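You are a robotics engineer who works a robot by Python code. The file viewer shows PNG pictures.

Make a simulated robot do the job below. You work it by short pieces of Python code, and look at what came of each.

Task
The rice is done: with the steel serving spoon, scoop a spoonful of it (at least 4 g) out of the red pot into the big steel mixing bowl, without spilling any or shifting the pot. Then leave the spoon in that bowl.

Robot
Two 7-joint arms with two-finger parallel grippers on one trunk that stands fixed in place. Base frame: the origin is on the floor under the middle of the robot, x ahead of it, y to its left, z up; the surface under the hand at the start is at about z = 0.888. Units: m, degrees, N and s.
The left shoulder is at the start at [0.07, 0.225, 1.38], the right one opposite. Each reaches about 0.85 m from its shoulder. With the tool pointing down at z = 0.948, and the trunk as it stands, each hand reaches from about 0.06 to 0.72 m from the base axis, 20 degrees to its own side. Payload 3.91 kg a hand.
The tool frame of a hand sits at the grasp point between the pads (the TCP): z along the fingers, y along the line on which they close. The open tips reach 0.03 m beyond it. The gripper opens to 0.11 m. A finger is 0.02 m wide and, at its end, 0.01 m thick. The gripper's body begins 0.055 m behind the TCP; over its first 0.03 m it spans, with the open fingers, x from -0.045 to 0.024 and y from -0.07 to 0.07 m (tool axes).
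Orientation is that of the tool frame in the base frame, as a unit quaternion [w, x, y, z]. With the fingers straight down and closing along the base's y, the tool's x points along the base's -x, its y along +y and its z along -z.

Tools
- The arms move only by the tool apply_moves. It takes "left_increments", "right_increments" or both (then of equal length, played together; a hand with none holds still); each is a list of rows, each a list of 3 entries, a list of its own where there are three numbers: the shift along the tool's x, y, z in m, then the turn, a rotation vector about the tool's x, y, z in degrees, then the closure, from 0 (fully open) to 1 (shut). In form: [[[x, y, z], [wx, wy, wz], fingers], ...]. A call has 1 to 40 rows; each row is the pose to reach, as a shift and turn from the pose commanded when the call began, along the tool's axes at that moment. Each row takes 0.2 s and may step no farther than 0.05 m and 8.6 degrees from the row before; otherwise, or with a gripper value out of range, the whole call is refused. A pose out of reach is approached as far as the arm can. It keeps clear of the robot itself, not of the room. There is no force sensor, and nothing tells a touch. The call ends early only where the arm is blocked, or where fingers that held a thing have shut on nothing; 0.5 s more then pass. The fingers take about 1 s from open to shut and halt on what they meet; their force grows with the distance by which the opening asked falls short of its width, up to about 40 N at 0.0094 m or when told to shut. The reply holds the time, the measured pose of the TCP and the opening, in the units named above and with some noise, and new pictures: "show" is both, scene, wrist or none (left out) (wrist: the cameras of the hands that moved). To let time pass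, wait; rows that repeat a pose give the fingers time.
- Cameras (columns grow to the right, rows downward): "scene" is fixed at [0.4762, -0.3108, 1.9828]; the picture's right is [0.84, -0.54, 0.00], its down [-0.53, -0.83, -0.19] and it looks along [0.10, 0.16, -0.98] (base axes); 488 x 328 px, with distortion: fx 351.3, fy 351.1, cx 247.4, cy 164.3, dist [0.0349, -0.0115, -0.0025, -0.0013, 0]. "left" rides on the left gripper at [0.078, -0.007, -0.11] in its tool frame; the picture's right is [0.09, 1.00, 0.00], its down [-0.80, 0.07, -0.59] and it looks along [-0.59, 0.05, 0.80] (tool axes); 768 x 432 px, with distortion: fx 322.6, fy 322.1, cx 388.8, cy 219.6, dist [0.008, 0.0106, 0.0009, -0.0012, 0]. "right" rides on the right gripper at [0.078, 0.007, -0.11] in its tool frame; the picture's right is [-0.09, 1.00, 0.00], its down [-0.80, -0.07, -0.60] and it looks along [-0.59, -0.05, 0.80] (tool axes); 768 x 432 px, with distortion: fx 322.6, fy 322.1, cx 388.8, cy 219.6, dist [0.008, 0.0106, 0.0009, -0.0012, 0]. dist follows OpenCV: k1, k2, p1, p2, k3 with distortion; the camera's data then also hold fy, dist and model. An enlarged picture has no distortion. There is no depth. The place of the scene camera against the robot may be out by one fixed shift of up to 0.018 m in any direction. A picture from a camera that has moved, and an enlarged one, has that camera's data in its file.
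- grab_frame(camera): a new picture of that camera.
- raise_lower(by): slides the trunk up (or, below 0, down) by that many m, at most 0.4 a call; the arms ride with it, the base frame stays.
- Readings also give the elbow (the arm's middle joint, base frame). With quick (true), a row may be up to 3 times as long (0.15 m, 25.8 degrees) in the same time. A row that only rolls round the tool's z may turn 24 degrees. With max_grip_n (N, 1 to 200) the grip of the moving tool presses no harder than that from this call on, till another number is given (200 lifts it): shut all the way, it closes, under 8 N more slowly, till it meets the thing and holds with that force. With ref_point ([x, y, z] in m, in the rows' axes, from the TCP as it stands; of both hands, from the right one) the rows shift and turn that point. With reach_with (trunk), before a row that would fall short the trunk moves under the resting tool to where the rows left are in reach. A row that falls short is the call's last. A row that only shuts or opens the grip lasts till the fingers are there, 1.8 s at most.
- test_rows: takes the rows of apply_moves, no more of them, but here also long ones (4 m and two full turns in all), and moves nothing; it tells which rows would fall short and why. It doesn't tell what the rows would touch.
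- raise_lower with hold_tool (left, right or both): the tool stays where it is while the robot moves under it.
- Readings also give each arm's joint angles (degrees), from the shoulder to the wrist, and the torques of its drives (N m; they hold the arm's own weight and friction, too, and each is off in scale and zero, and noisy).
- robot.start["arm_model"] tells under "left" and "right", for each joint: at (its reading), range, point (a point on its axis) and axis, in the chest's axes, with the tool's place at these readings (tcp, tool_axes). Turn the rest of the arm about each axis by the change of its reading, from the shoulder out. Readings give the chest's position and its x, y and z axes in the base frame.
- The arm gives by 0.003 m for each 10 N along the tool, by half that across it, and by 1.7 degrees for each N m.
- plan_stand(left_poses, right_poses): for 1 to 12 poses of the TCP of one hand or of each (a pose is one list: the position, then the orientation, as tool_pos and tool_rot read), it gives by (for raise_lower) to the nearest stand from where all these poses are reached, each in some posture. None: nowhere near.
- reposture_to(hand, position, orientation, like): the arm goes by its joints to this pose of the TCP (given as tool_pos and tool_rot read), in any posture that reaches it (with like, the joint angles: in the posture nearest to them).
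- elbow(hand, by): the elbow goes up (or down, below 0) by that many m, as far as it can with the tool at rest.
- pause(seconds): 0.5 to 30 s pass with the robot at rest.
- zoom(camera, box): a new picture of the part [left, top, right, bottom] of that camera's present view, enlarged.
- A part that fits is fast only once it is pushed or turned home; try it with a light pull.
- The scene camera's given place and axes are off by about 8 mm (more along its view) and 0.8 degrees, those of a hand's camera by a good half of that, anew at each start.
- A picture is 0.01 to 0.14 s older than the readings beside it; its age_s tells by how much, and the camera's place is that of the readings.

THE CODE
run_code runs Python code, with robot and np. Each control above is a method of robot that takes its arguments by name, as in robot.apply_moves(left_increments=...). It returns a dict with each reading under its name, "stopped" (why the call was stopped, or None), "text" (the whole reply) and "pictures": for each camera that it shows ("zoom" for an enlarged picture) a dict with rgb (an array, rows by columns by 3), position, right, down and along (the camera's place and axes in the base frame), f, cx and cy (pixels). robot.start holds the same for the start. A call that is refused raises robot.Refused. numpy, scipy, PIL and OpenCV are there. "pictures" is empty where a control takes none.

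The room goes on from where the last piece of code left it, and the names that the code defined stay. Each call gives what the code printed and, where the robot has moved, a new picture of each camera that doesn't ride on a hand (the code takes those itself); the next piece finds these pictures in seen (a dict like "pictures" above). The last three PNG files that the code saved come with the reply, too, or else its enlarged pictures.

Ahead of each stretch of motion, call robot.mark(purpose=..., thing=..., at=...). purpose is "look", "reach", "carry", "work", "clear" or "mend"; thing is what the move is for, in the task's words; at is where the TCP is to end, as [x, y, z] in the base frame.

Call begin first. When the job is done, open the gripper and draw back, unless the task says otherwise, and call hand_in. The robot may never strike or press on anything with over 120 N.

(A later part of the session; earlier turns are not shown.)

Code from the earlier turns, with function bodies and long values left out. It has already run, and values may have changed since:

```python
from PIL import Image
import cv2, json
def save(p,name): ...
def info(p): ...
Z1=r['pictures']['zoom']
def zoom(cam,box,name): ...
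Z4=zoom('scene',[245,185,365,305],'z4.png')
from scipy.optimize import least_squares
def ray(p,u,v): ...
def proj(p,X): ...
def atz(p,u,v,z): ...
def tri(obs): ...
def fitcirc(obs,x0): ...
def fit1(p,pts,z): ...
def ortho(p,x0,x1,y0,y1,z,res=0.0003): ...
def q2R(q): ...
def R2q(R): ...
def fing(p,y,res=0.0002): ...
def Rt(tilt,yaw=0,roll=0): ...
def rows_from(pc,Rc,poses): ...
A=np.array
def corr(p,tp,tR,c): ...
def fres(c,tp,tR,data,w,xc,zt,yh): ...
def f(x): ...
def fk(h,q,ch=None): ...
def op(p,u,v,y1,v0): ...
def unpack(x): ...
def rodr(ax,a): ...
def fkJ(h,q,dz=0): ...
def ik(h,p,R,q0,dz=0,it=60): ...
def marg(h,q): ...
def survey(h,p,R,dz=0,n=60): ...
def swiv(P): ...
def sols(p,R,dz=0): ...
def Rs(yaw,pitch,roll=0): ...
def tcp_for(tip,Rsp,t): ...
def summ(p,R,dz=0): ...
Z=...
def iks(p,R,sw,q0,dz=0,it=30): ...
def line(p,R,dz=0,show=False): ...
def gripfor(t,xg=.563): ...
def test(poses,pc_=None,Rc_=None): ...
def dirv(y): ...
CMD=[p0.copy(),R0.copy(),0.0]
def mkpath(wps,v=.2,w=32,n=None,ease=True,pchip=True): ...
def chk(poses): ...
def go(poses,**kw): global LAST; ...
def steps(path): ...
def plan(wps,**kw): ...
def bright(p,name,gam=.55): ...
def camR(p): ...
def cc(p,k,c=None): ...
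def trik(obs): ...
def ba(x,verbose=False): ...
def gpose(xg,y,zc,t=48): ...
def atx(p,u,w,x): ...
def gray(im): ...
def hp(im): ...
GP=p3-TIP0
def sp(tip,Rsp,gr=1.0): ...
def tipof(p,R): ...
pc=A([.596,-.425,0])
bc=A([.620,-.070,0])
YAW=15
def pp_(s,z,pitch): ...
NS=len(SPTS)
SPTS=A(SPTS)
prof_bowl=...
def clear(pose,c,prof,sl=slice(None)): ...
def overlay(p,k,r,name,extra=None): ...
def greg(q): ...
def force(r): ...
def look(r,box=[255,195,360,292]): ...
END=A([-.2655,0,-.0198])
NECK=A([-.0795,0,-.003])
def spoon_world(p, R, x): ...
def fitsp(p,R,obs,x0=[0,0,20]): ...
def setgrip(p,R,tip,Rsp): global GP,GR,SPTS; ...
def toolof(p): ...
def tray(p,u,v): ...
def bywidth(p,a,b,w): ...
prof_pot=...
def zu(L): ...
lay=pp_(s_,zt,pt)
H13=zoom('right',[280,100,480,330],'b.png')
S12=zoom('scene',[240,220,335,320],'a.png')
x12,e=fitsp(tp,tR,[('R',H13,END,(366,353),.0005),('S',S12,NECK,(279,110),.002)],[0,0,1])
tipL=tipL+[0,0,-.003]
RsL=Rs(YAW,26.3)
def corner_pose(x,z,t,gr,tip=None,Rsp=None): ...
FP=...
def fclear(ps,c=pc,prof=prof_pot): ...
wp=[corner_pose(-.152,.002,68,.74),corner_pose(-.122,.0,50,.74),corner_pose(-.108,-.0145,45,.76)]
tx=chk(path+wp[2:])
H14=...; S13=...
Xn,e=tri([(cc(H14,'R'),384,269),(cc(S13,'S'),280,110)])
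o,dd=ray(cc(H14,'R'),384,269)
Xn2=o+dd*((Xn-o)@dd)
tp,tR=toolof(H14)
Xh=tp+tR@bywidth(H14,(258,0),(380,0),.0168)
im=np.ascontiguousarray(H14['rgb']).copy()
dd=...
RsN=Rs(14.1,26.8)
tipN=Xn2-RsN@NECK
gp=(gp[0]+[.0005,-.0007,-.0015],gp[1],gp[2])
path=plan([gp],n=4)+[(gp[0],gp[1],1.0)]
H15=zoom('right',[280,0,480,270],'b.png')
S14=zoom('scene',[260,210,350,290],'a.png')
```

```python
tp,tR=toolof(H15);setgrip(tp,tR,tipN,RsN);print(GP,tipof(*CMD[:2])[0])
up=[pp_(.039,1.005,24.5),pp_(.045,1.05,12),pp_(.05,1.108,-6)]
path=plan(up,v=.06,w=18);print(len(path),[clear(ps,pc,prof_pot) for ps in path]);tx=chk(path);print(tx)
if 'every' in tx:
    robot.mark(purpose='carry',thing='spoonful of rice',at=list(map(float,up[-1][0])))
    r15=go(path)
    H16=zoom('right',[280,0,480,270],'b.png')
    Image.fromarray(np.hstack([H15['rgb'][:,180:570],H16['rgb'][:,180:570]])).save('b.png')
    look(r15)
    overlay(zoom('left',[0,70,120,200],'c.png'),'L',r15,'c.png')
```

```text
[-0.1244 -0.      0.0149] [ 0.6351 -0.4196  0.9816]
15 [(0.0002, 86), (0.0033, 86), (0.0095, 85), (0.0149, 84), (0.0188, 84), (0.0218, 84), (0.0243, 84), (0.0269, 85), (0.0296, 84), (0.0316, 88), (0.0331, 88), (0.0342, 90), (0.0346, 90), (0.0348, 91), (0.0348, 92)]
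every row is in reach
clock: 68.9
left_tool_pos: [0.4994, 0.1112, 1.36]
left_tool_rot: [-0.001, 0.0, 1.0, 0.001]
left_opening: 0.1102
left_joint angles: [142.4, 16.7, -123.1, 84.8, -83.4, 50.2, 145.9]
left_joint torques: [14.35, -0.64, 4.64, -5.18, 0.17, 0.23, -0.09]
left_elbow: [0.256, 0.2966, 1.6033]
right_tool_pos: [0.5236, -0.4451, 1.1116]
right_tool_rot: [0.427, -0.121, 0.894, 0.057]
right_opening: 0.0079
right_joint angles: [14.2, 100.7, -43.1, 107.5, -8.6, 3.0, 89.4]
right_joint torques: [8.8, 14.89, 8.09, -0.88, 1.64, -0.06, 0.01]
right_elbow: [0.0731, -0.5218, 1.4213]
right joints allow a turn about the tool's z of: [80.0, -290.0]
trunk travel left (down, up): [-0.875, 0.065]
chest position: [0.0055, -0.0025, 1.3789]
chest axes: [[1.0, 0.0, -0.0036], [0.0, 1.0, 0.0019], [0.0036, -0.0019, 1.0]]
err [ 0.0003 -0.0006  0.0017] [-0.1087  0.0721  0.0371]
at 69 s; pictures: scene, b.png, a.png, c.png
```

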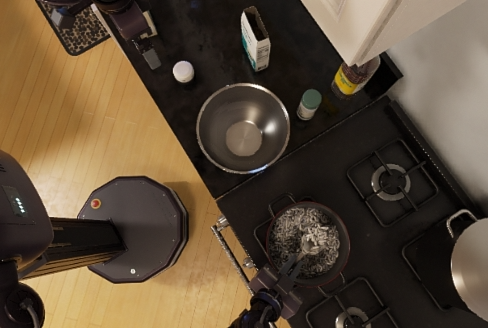

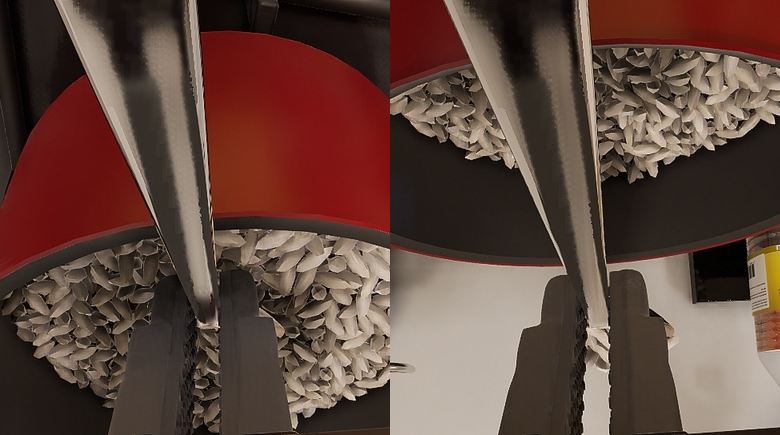

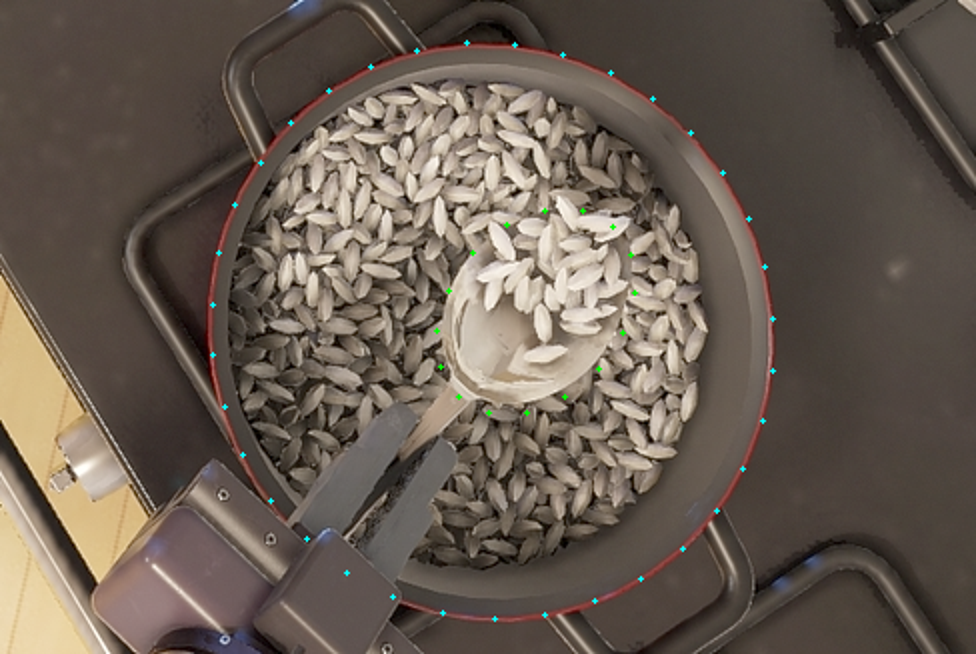

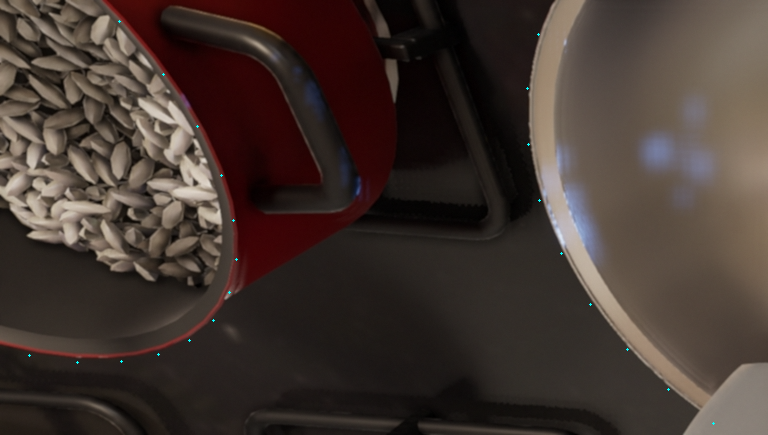

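```python
tip15,Rs15=tipof(A(r15['right_tool_pos']),q2R(r15['right_tool_rot']))
uv=proj(cc(seen['scene'],'S'),tip15+Rs15@A([-.035,0,0]))[0]
C2=zoom('scene',[int(uv[0]-27),int(uv[1]-19),int(uv[0]+27),int(uv[1]+19)],'a.png');Image.fromarray(cv2.resize(C2['rgb'],None,fx=2,fy=2,interpolation=cv2.INTER_CUBIC)).save('a.png')
# dense hand model in tool axes
def boxpts(x0,x1,y0,y1,z0,z1,st=.006):
    g=[np.linspace(a,b,max(2,int((b-a)/st)+1)) for a,b in [(x0,x1),(y0,y1),(z0,z1)]]
    G=np.stack(np.meshgrid(*g,indexing='ij'),-1);m=np.ones(G.shape[:3],bool);m[1:-1,1:-1,1:-1]=False;return G[m]
HP=np.vstack([boxpts(-.01,.01,-.024,.024,-.055,.03),boxpts(-.026,.026,-.07,.07,-.115,-.055),boxpts(-.06,-.024,-.022,.022,-.1,-.055),boxpts(.024,.11,-.028,.028,-.135,-.09),boxpts(-.05,.05,-.05,.05,-.23,-.115)])
from scipy.spatial import cKDTree
TB=cKDTree(prof_bowl);TP=cKDTree(prof_pot)
def hclear(ps,c=bc,T=TB):
    W=ps[0]+HP@ps[1].T;return round(float(T.query(np.c_[np.linalg.norm(W[:,:2]-c[:2],axis=1),W[:,2]])[0].min()),3)
def bp(s,z,pitch,roll=0,yw=30,lat=0): return sp(bc+s*dirv(yw)+lat*dirv(yw+90)+z*Z,Rs(yw,pitch,roll))
for yw in [20,35]:
  for roll in [80,-80]:
    ks=[bp(.04,1.10,-6,0,yw),bp(.045,1.035,17,0,yw),bp(.04,.99,38,roll*.3,yw),bp(.035,.985,50,roll,yw),bp(.04,.955,44,roll*.3,yw),bp(.05,.917,38,0,yw)]
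    print(yw,roll,[(hclear(k),clear(k,bc,prof_bowl,slice(0,NS))[0]) for k in ks],chk(ks)[:150],(ks[3][0]-.19*ks[3][1][:,2]))
```

```text
20 80 [(0.063, 0.033), (0.057, 0.0369), (0.06, 0.0518), (0.023, 0.0649), (0.048, 0.0375), (0.031, 0.0004)] every row is in reach [ 0.5646 -0.2464  1.1995]
20 -80 [(0.063, 0.033), (0.057, 0.0369), (0.06, 0.0518), (0.024, 0.0649), (0.049, 0.0375), (0.031, 0.0004)] right hand would fall short: row 4, 5 (row 4: the arm would meet the other arm; short by 0.009 m and 44.0 degrees; another posture of the arm reaches  [0.4656 0.0297 1.2006]
35 80 [(0.063, 0.033), (0.057, 0.0369), (0.06, 0.0518), (0.023, 0.0649), (0.048, 0.0375), (0.031, 0.0004)] every row is in reach [ 0.6122 -0.2547  1.1995]
35 -80 [(0.063, 0.033), (0.057, 0.0369), (0.06, 0.0518), (0.024, 0.0649), (0.049, 0.0375), (0.031, 0.0004)] every row is in reach [ 0.445  -0.0137  1.2006]
at 69 s; pictures: scene, a.png
```

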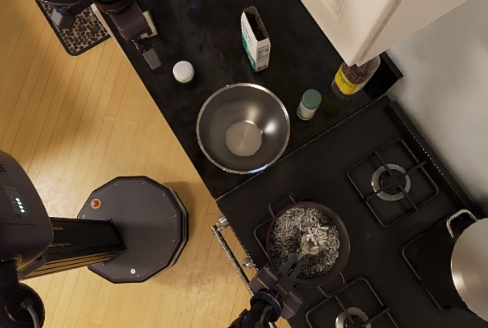

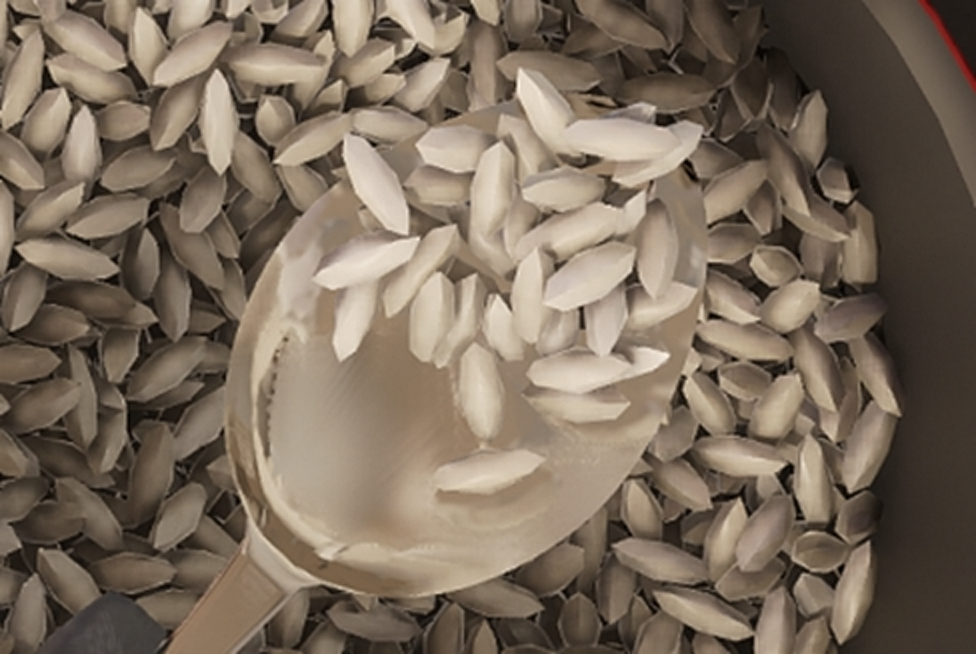

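```python
yw=25
ks=[bp(.04,1.10,-6,0,yw,-.03),bp(.045,1.035,15,0,yw),bp(.04,.99,36,22,yw),bp(.035,.985,50,80,yw),bp(.04,.955,44,25,yw),bp(.05,.917,38,0,yw)]
path=plan(ks[:2],v=.11,w=25);print(len(path),steps(path));print([(clear(k,pc,prof_pot)[0],clear(k,bc,prof_bowl)[0],hclear(k)) for k in path])
tx=chk(path+ks[2:]);print(tx)
if 'every' in tx:
    robot.mark(purpose='carry',thing='spoonful of rice to the big steel mixing bowl',at=list(map(float,ks[1][0])))
    r16=go(path)
    look(r16,[190,80,300,180])
    zoom('left',[190,60,340,170],'c.png')
```

```text
25 (np.float64(0.027133353716611647), np.float64(4.9569033651964665))
[(0.0344, 0.2002, 0.227), (0.0337, 0.1911, 0.218), (0.0325, 0.1763, 0.204), (0.0318, 0.1565, 0.184), (0.0318, 0.1327, 0.16), (0.0336, 0.109, 0.136), (0.0376, 0.0878, 0.113), (0.0405, 0.0696, 0.091), (0.0528, 0.0555, 0.073), (0.0692, 0.0473, 0.058), (0.0814, 0.0441, 0.048), (0.0859, 0.0443, 0.044), (0.0921, 0.0438, 0.043), (0.0995, 0.0427, 0.043), (0.1075, 0.0408, 0.042), (0.1154, 0.0378, 0.045), (0.123, 0.035, 0.05), (0.13, 0.0328, 0.055), (0.1369, 0.0314, 0.057), (0.1436, 0.0313, 0.058), (0.149, 0.0316, 0.057), (0.1527, 0.0316, 0.056), (0.1549, 0.0315, 0.055), (0.1561, 0.0313, 0.055), (0.1564, 0.0312, 0.054)]
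every row is in reach
clock: 74.5
left_tool_pos: [0.4997, 0.1126, 1.3599]
left_tool_rot: [-0.001, 0.0, 1.0, 0.001]
left_opening: 0.1102
left_joint angles: [142.5, 16.7, -122.9, 85.1, -83.5, 50.1, 146.2]
left_joint torques: [14.08, -0.45, 4.94, -5.3, 0.12, 0.19, -0.06]
left_elbow: [0.2545, 0.2955, 1.6027]
right_tool_pos: [0.5537, -0.0995, 1.0837]
right_tool_rot: [0.253, -0.213, 0.942, 0.059]
right_opening: 0.0079
right_joint angles: [49.0, 35.0, -48.3, 100.5, -76.8, -41.5, 102.7]
right_joint torques: [15.48, 2.25, 7.2, 4.33, 1.02, -0.19, -0.04]
right_elbow: [0.271, -0.3844, 1.2211]
right joints allow a turn about the tool's z of: [70.0, -310.0]
trunk travel left (down, up): [-0.875, 0.065]
chest position: [0.0058, -0.0013, 1.3793]
chest axes: [[1.0, 0.0, -0.0045], [0.0, 1.0, 0.0004], [0.0045, -0.0004, 1.0]]
err [-0.0017  0.0006  0.0021] [0.0449 0.0629 0.2187]
at 75 s; pictures: scene, a.png, c.png
```

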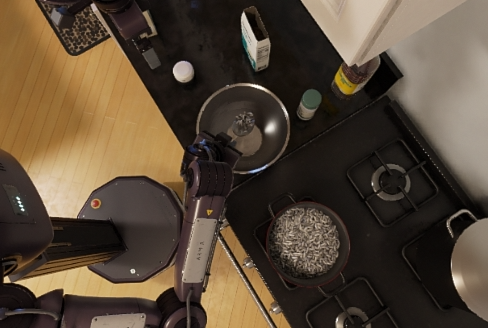

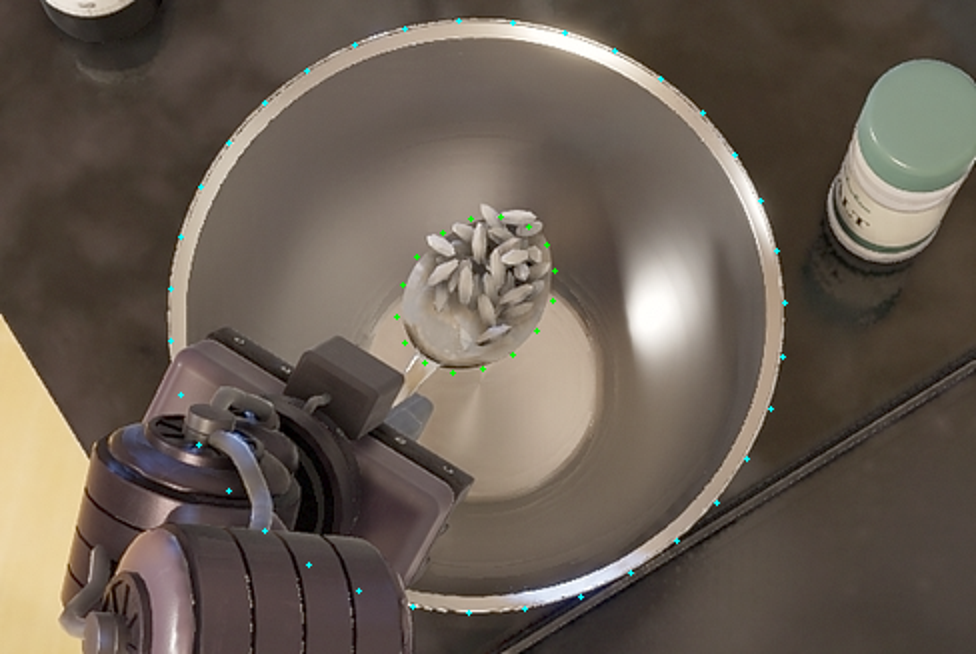

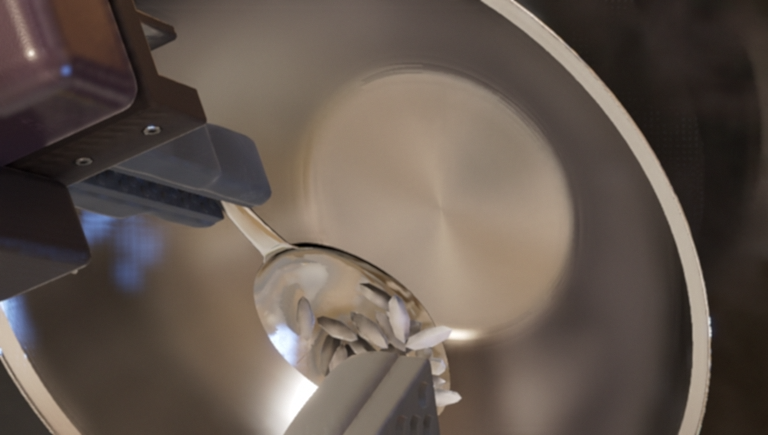

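```python
ks[2]=bp(.04,.98,37,20,yw);ks[3]=bp(.035,.98,50,75,yw)
path=plan(ks[2:4],v=.1,w=35);print(len(path),steps(path));print([(clear(k,bc,prof_bowl)[0],hclear(k),hclear(k,pc,TP)) for k in path])
tx=chk(path+ks[4:]);print(tx)
if 'every' in tx and min(hclear(k) for k in path)>.015:
    robot.mark(purpose='work',thing='tip the rice into the big steel mixing bowl',at=list(map(float,ks[3][0])))
    r17=go(path)
    look(r17,[190,80,300,180])
    B1=zoom('left',[225,65,325,155],'c.png')
    H17=zoom('right',[280,0,480,270],'b.png')
    Image.fromarray(np.hstack([H16['rgb'][:,180:570],H17['rgb']])).save('b.png')
```

```text
17 (np.float64(0.006470100011668904), np.float64(7.132378493104827))
[(0.0312, 0.054, 0.155), (0.0314, 0.054, 0.154), (0.0322, 0.054, 0.153), (0.0338, 0.055, 0.151), (0.0361, 0.056, 0.148), (0.0389, 0.057, 0.147), (0.0419, 0.057, 0.145), (0.045, 0.056, 0.144), (0.0484, 0.052, 0.14), (0.0446, 0.046, 0.135), (0.0374, 0.04, 0.127), (0.0308, 0.035, 0.119), (0.025, 0.03, 0.111), (0.0201, 0.026, 0.105), (0.0171, 0.024, 0.101), (0.0157, 0.023, 0.099), (0.0153, 0.023, 0.097)]
every row is in reach
clock: 78.6
left_tool_pos: [0.4998, 0.1122, 1.3599]
left_tool_rot: [-0.001, 0.0, 1.0, 0.001]
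left_opening: 0.1102
left_joint angles: [142.6, 16.7, -122.8, 85.1, -83.5, 50.1, 146.2]
left_joint torques: [14.57, -0.31, 4.66, -5.17, 0.15, 0.14, -0.04]
left_elbow: [0.2545, 0.2955, 1.6027]
right_tool_pos: [0.5876, -0.0994, 1.0795]
right_tool_rot: [-0.119, 0.265, 0.871, 0.397]
right_opening: 0.0079
right_joint angles: [66.0, 36.3, -67.6, 66.7, -67.3, 23.5, 150.9]
right_joint torques: [19.25, 1.86, 7.28, 2.84, 0.66, 0.68, -0.04]
right_elbow: [0.3035, -0.3908, 1.2835]
right joints allow a turn about the tool's z of: [30.0, -360.0]
trunk travel left (down, up): [-0.875, 0.065]
chest position: [0.0062, -0.0017, 1.3791]
chest axes: [[1.0, 0.0, -0.0048], [0.0, 1.0, 0.0007], [0.0048, -0.0007, 1.0]]
err [-0.0004  0.0014  0.0018] [ 0.0618 -0.2071  0.0182]
at 79 s; pictures: scene, a.png, c.png, b.png
```

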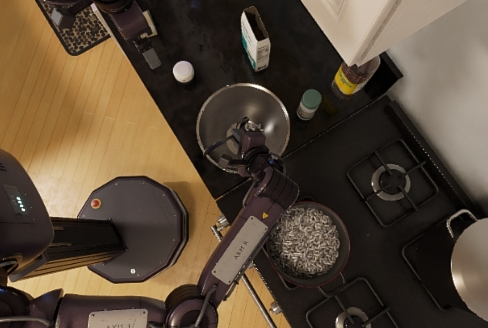

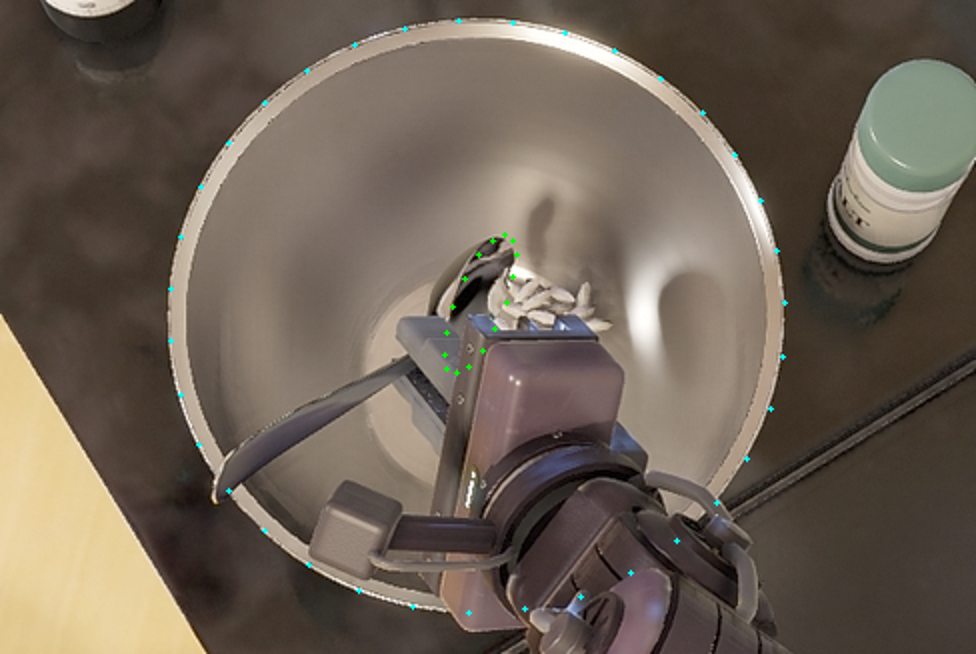

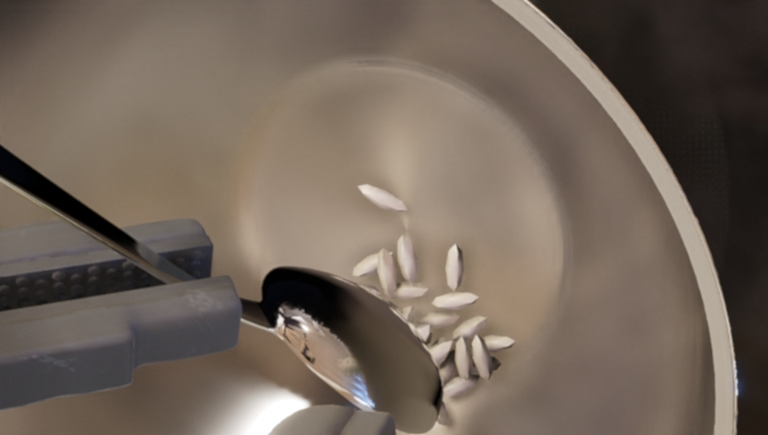

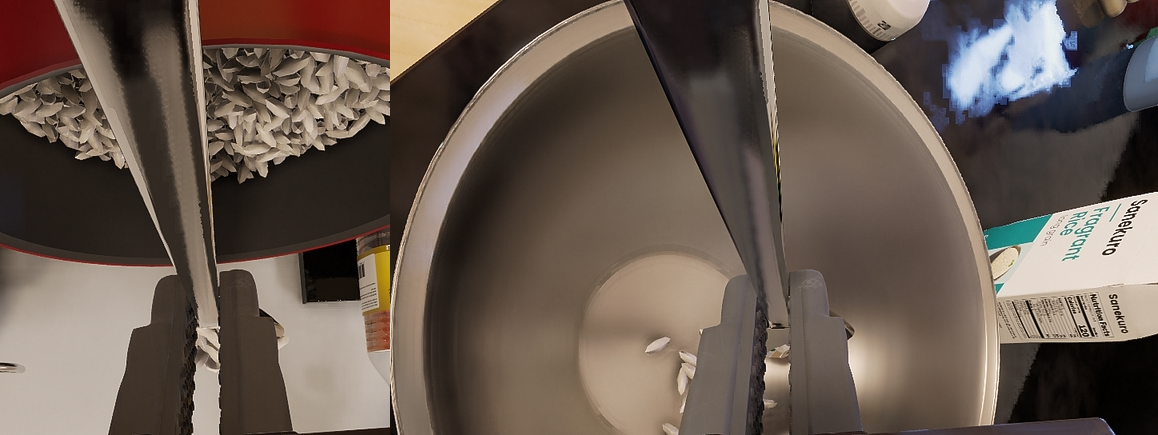

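```python
G=A([atz(cc(B1,'L'),*uv,.919) for uv in [(383,197),(367,264),(387,272),(406,258),(454,267),(410,292),(455,300),(440,319),(470,327),(498,343),(481,356),(462,357),(441,352),(457,387)]])
print(G[:,:2].round(3).tolist());D=np.linalg.norm(G[:,None]-G[None],axis=2)+np.eye(len(G));print(np.sort(D.min(1)))
print('inner rim',fit1(cc(H17,'R'),[(420-390,220),(455-390,140),(530-390,60),(610-390,18),(870-390,85),(940-390,170),(980-390,300),(415-390,350)],1.036),'outer',fit1(cc(H17,'R'),[(400-390,215),(440-390,130),(520-390,42),(880-390,68),(960-390,165),(1001-390,320)],1.036))
def laypose(s,lat,yw_):
    for pt in np.arange(55,25,-.1):
        zl=(SPTS[:NS]@Rs(0,pt).T)[:,2].min();k=bp(s,.9152-zl,pt,0,yw_,lat)
        tip,Rsp=tipof(*k[:2]);Ls=np.linspace(.15,.267,400);W=tip+np.vstack([np.c_[-Ls,0*Ls+y_,zu(Ls)] for y_ in [-.008,.008]])@Rsp.T
        if TB.query(np.c_[np.linalg.norm(W[:,:2]-bc[:2],axis=1),W[:,2]])[0].min()<.0006: return k,pt
kl,pt=laypose(.046,.023,42);print(pt,tipof(*kl[:2])[0],hclear(kl),fclear(kl,bc,prof_bowl))
kl=(kl[0]+[0,0,-.0015],kl[1],1.0)
path=plan([bp(.04,.965,45,28,32,.014),bp(.045,.935,pt+1,3,41,.023),kl],v=.07,w=35);print(len(path),[(clear(k,bc,prof_bowl,slice(0,NS))[0],hclear(k)) for k in path])
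away=[(kl[0]-.05*kl[1][:,2]+[0,0,.01],kl[1],.6),(A([.50,-.22,1.17]),Rt(18,30),0)]
print(chk(path+away))
```

```text
[[0.605, -0.073], [0.63, -0.082], [0.632, -0.075], [0.626, -0.068], [0.628, -0.051], [0.639, -0.068], [0.64, -0.052], [0.648, -0.058], [0.65, -0.047], [0.656, -0.038], [0.661, -0.044], [0.662, -0.051], [0.661, -0.059], [0.674, -0.054]]
[0.0071 0.0071 0.0071 0.0071 0.0076 0.0087 0.0093 0.0098 0.0098 0.01
 0.0107 0.0122 0.0124 0.0217]
inner rim (array([ 0.6162, -0.0719,  0.1217]), np.float64(0.0013)) outer (array([ 0.6247, -0.0718,  0.1347]), np.float64(0.0011))
40.499999999999794 [ 0.6388 -0.0221  0.9169] 0.027 0.042
20 [(0.0599, 0.024), (0.0597, 0.026), (0.0593, 0.028), (0.0584, 0.032), (0.0572, 0.036), (0.0557, 0.041), (0.0539, 0.045), (0.0521, 0.05), (0.0501, 0.054), (0.0481, 0.056), (0.046, 0.058), (0.0431, 0.059), (0.0392, 0.06), (0.0339, 0.058), (0.0275, 0.055), (0.0203, 0.052), (0.0124, 0.042), (0.005, 0.033), (0.0003, 0.027), (0.0001, 0.026)]
every row is in reach
at 79 s; pictures: scene
```

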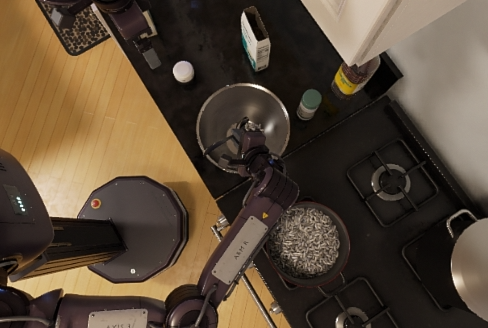

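```python
kl,pt=laypose(.044,.028,47);print(pt,tipof(*kl[:2])[0],hclear(kl))
kl=(kl[0]+[0,0,-.0012],kl[1],1.0)
path=plan([bp(.04,.965,45,28,34,.018),bp(.043,.935,pt+1,3,46,.028),kl],v=.07,w=35)
away=[(kl[0]-.05*kl[1][:,2]+[0,0,.01],kl[1],.6),(A([.50,-.22,1.17]),Rt(18,30),0)]
tx=chk(path+away);print(len(path),tx,min(hclear(k) for k in path))
if 'every' in tx:
    robot.mark(purpose='carry',thing='lay the spoon in the big steel mixing bowl',at=list(map(float,kl[0])))
    r18=go(path);print(force(r18))
    look(r18,[190,80,300,180])
    B2=zoom('left',[215,55,335,165],'c.png');overlay(B2,'L',r18,'c.png')
    H18=zoom('right',[280,0,480,270],'b.png')
    Image.fromarray(np.hstack([H16['rgb'][:,180:570],H18['rgb']])).save('b.png')
```

```text
41.0999999999998 [ 0.6295 -0.0187  0.9168] 0.027
20 every row is in reach 0.024
clock: 83.1
left_tool_pos: [0.4981, 0.1124, 1.3593]
left_tool_rot: [-0.001, 0.0, 1.0, 0.001]
left_opening: 0.1102
left_joint angles: [142.6, 16.5, -123.1, 84.6, -83.6, 50.4, 145.8]
left_joint torques: [14.56, -0.71, 4.92, -5.33, 0.13, 0.21, -0.13]
left_elbow: [0.2542, 0.2946, 1.6049]
right_tool_pos: [0.5699, -0.0796, 1.0141]
right_tool_rot: [0.035, -0.403, 0.914, 0.017]
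right_opening: 0.0079
right_joint angles: [92.7, 15.0, -115.3, 70.2, -62.9, 9.8, 99.9]
right_joint torques: [16.19, -0.88, 5.05, -1.8, 0.76, -0.3, -0.01]
right_elbow: [0.3653, -0.2875, 1.384]
right joints allow a turn about the tool's z of: [90.0, -290.0]
trunk travel left (down, up): [-0.875, 0.065]
chest position: [0.0046, -0.0003, 1.3772]
chest axes: [[1.0, -0.0003, -0.0033], [0.0003, 1.0, 0.0005], [0.0033, -0.0005, 1.0]]
err [-0.0024  0.0005  0.0055] [ 0.2423 -0.3418  0.3639]
(array([-3.49, -0.96, -1.65, -0.27,  0.52, -0.27, -0.01]), array([-3.4, -2.8,  9.1]))
at 83 s; pictures: scene, a.png, c.png, b.png
```

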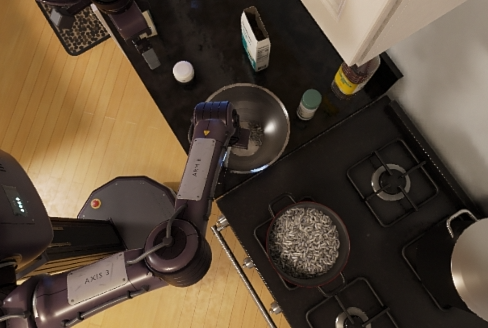

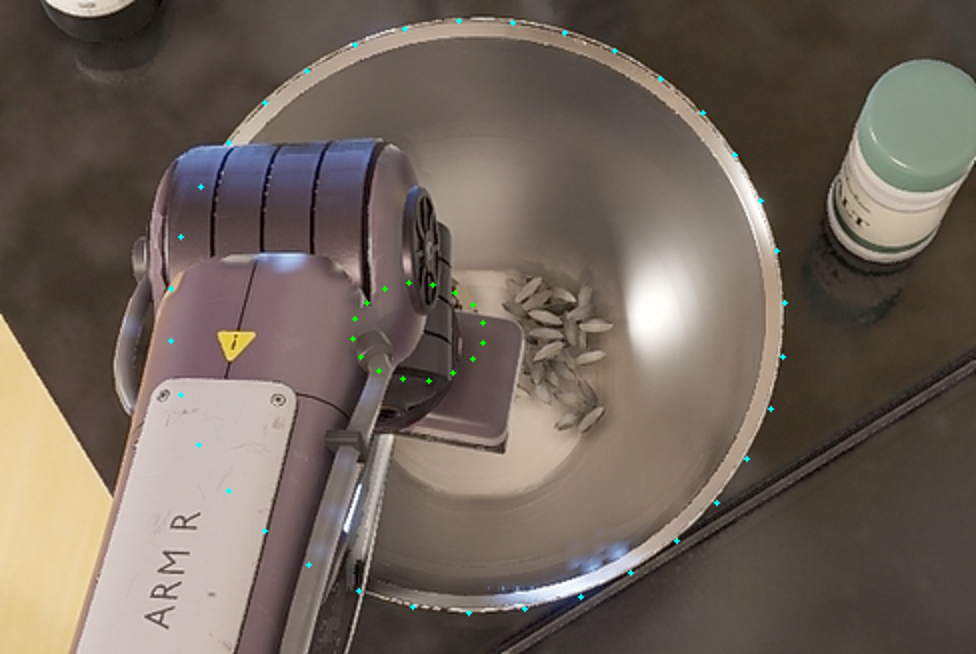

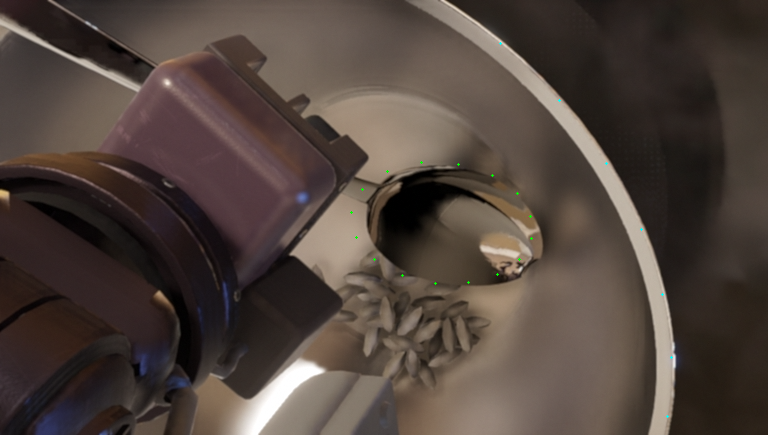

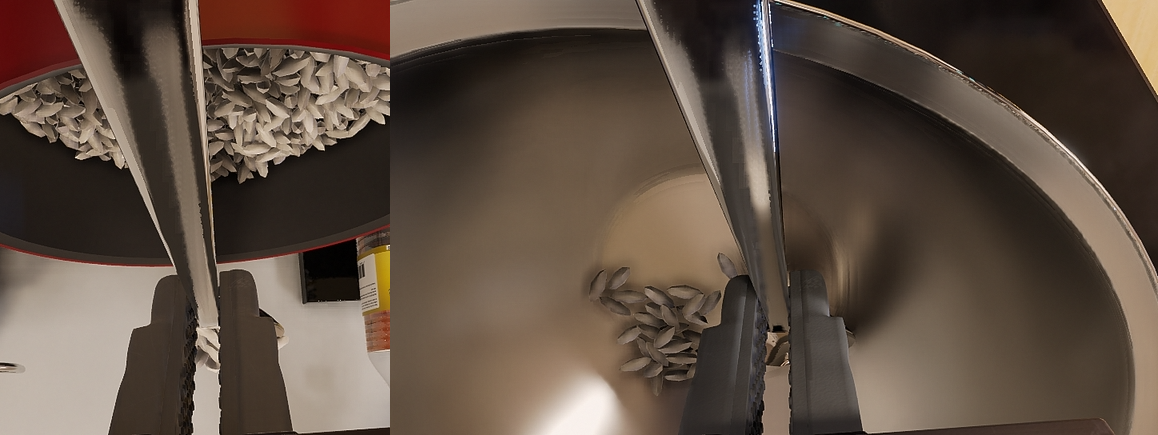

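```python
first=[(CMD[0].copy(),CMD[1].copy(),.68)]
CMD[2]=.68
away=[(kl[0]-.07*kl[1][:,2],kl[1],.55),(kl[0]+[-.025,-.035,.13],Rt(8,43),.25),(A([.47,-.25,1.2]),Rt(18,28),0)]
path=first+plan(away,v=.16,w=30);tx=chk(path);print(len(path),tx,[hclear(k) for k in path])
if 'every' in tx:
    robot.mark(purpose='clear',thing='steel serving spoon in the bowl',at=list(map(float,away[-1][0])))
    r19=go(path)
    Q=zoom('scene',[185,78,315,200],'a.png');Image.fromarray(cv2.resize((255*(Q['rgb']/255.)**.75).astype(np.uint8),None,fx=2,fy=2,interpolation=cv2.INTER_CUBIC)).save('a.png')
    B3=zoom('left',[235,85,320,160],'c.png')
    Wf=robot.grab_frame(camera='right')['pictures']['right'];bright(Wf,'w1.png',.75)
```

```text
16 every row is in reach [0.026, 0.031, 0.046, 0.05, 0.051, 0.057, 0.068, 0.078, 0.089, 0.101, 0.114, 0.127, 0.14, 0.15, 0.157, 0.159]
clock: 87.1
left_tool_pos: [0.4983, 0.1124, 1.3576]
left_tool_rot: [-0.001, 0.0, 1.0, 0.001]
left_opening: 0.1102
left_joint angles: [142.4, 16.6, -123.0, 84.8, -83.5, 50.2, 145.9]
left_joint torques: [14.58, -1.23, 4.98, -5.22, 0.11, 0.19, -0.07]
left_elbow: [0.2594, 0.2961, 1.603]
right_tool_pos: [0.469, -0.2496, 1.1996]
right_tool_rot: [0.152, -0.24, 0.958, 0.037]
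right_opening: 0.1097
right_joint angles: [117.1, 66.8, -106.0, 119.6, -76.1, 5.8, 115.6]
right_joint torques: [12.12, -3.41, 7.24, -1.99, 0.42, -0.23, 0.02]
right_elbow: [0.1909, -0.4892, 1.4373]
right joints allow a turn about the tool's z of: [50.0, -290.0]
trunk travel left (down, up): [-0.875, 0.065]
chest position: [0.005, -0.0011, 1.3782]
chest axes: [[1.0, 0.0, -0.004], [0.0, 1.0, 0.001], [0.004, -0.001, 1.0]]
err [-0.001   0.0004 -0.0004] [-0.1038 -0.0571  0.11  ]
at 87 s; pictures: scene, a.png, c.png, w1.png
```

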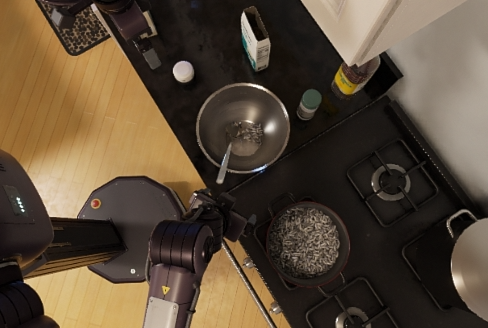

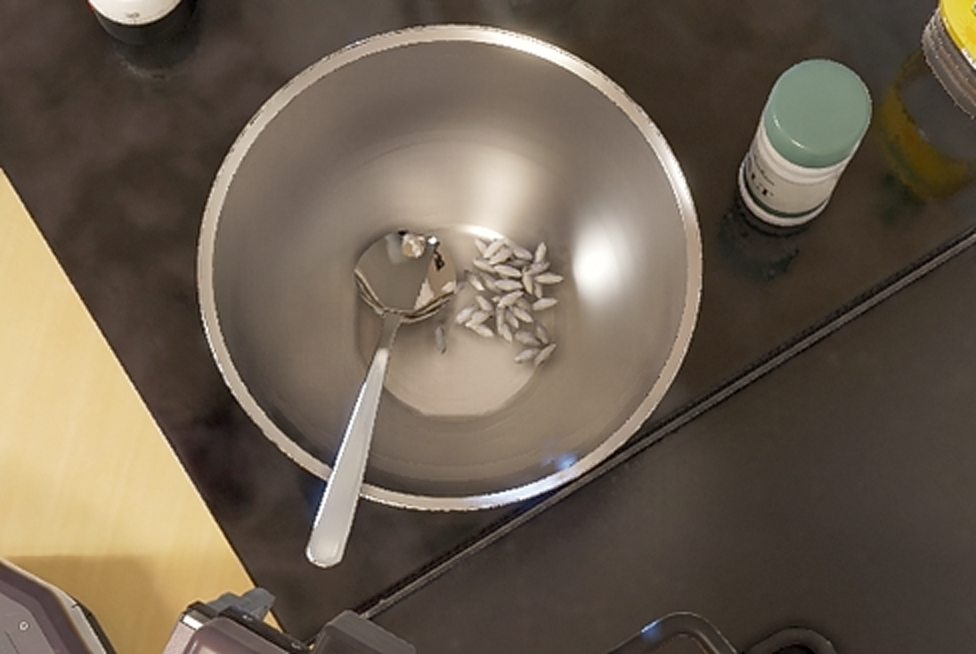

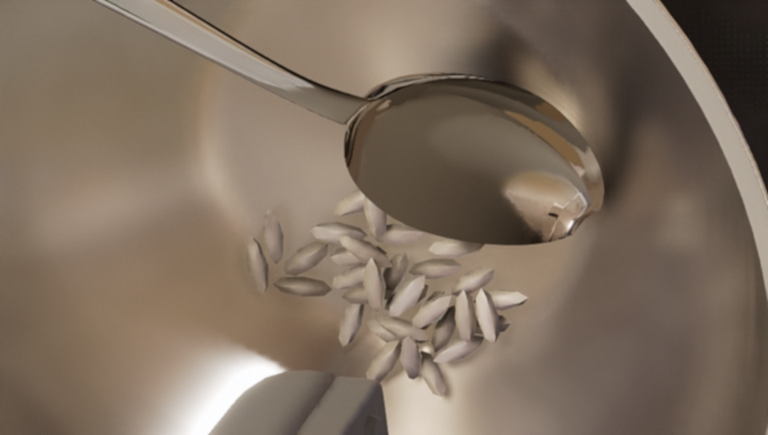

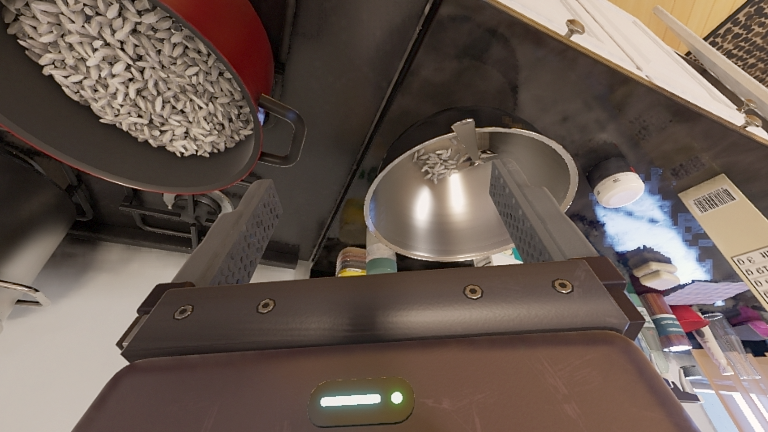

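```python
E1=zoom('scene',[226,114,280,152],'a.png');Image.fromarray(cv2.resize((255*(E1['rgb']/255.)**.75).astype(np.uint8),None,fx=2,fy=2,interpolation=cv2.INTER_CUBIC)).save('a.png')
E2=zoom('scene',[245,185,365,305],'b.png');E3=zoom('scene',[150,40,350,200],'b.png')
Image.fromarray(np.vstack([np.hstack([Z4['rgb'],E2['rgb']]),np.hstack([Z1['rgb'],E3['rgb']])])).save('b.png')
def redc(p):
    im=p['rgb'].astype(float);m=(im[...,0]>1.8*im[...,1])&(im[...,0]>55);m[:,:132]=0;v,u=np.nonzero(m)
    s=least_squares(lambda q:np.hypot(u-q[0],v-q[1])-q[2],[252,161,115],loss='soft_l1');return s.x
print(redc(Z4),redc(E2))
```

```text
[252.3848 161.3284 114.9794] [252.1612 161.5277 115.07  ]
at 87 s; pictures: a.png, b.png
```

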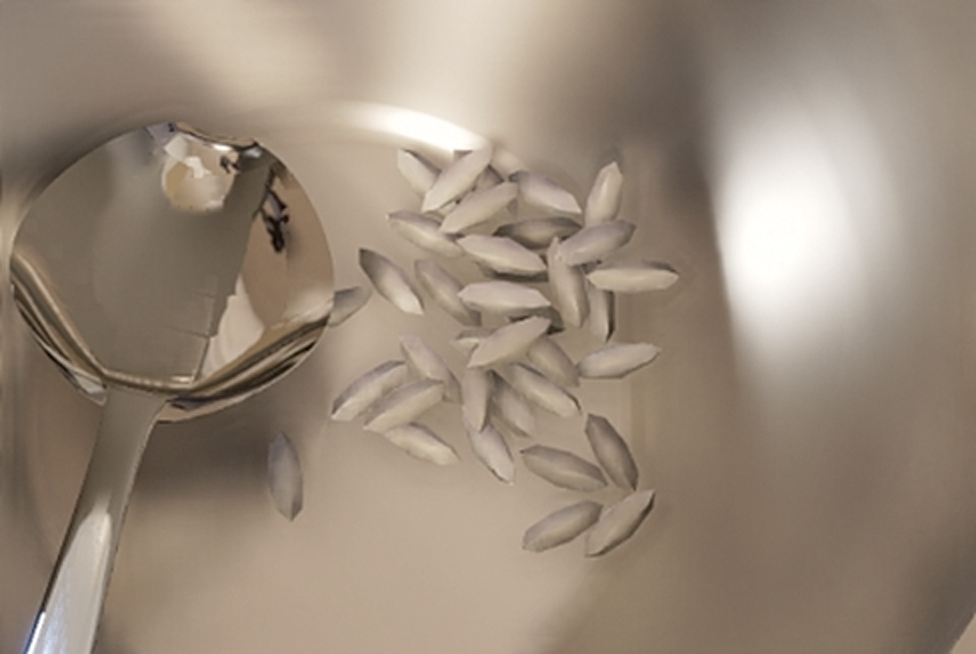

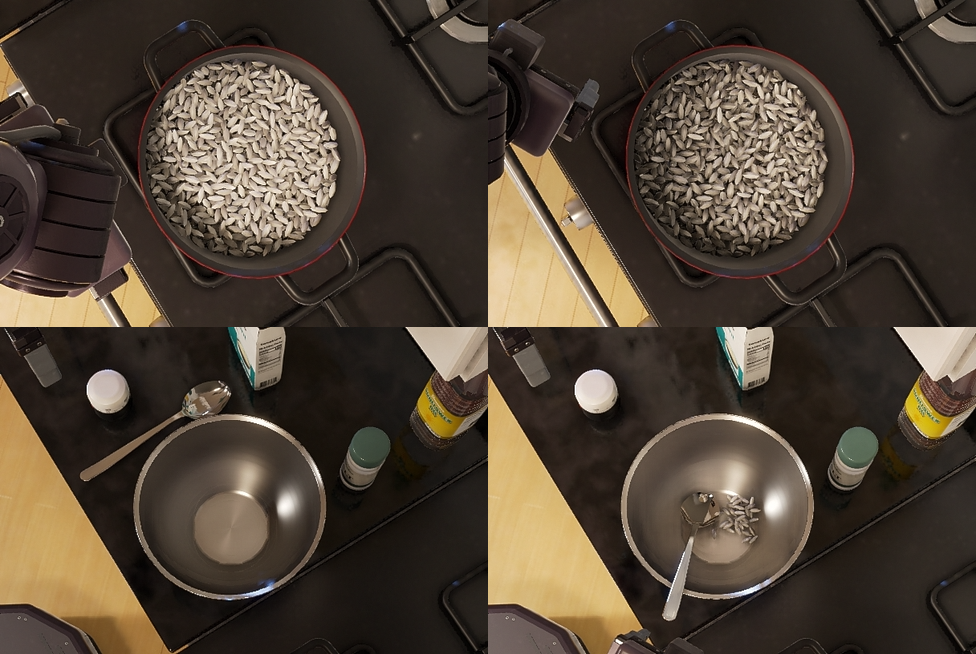

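Request:
hand_in()

```text
Handed in.
```

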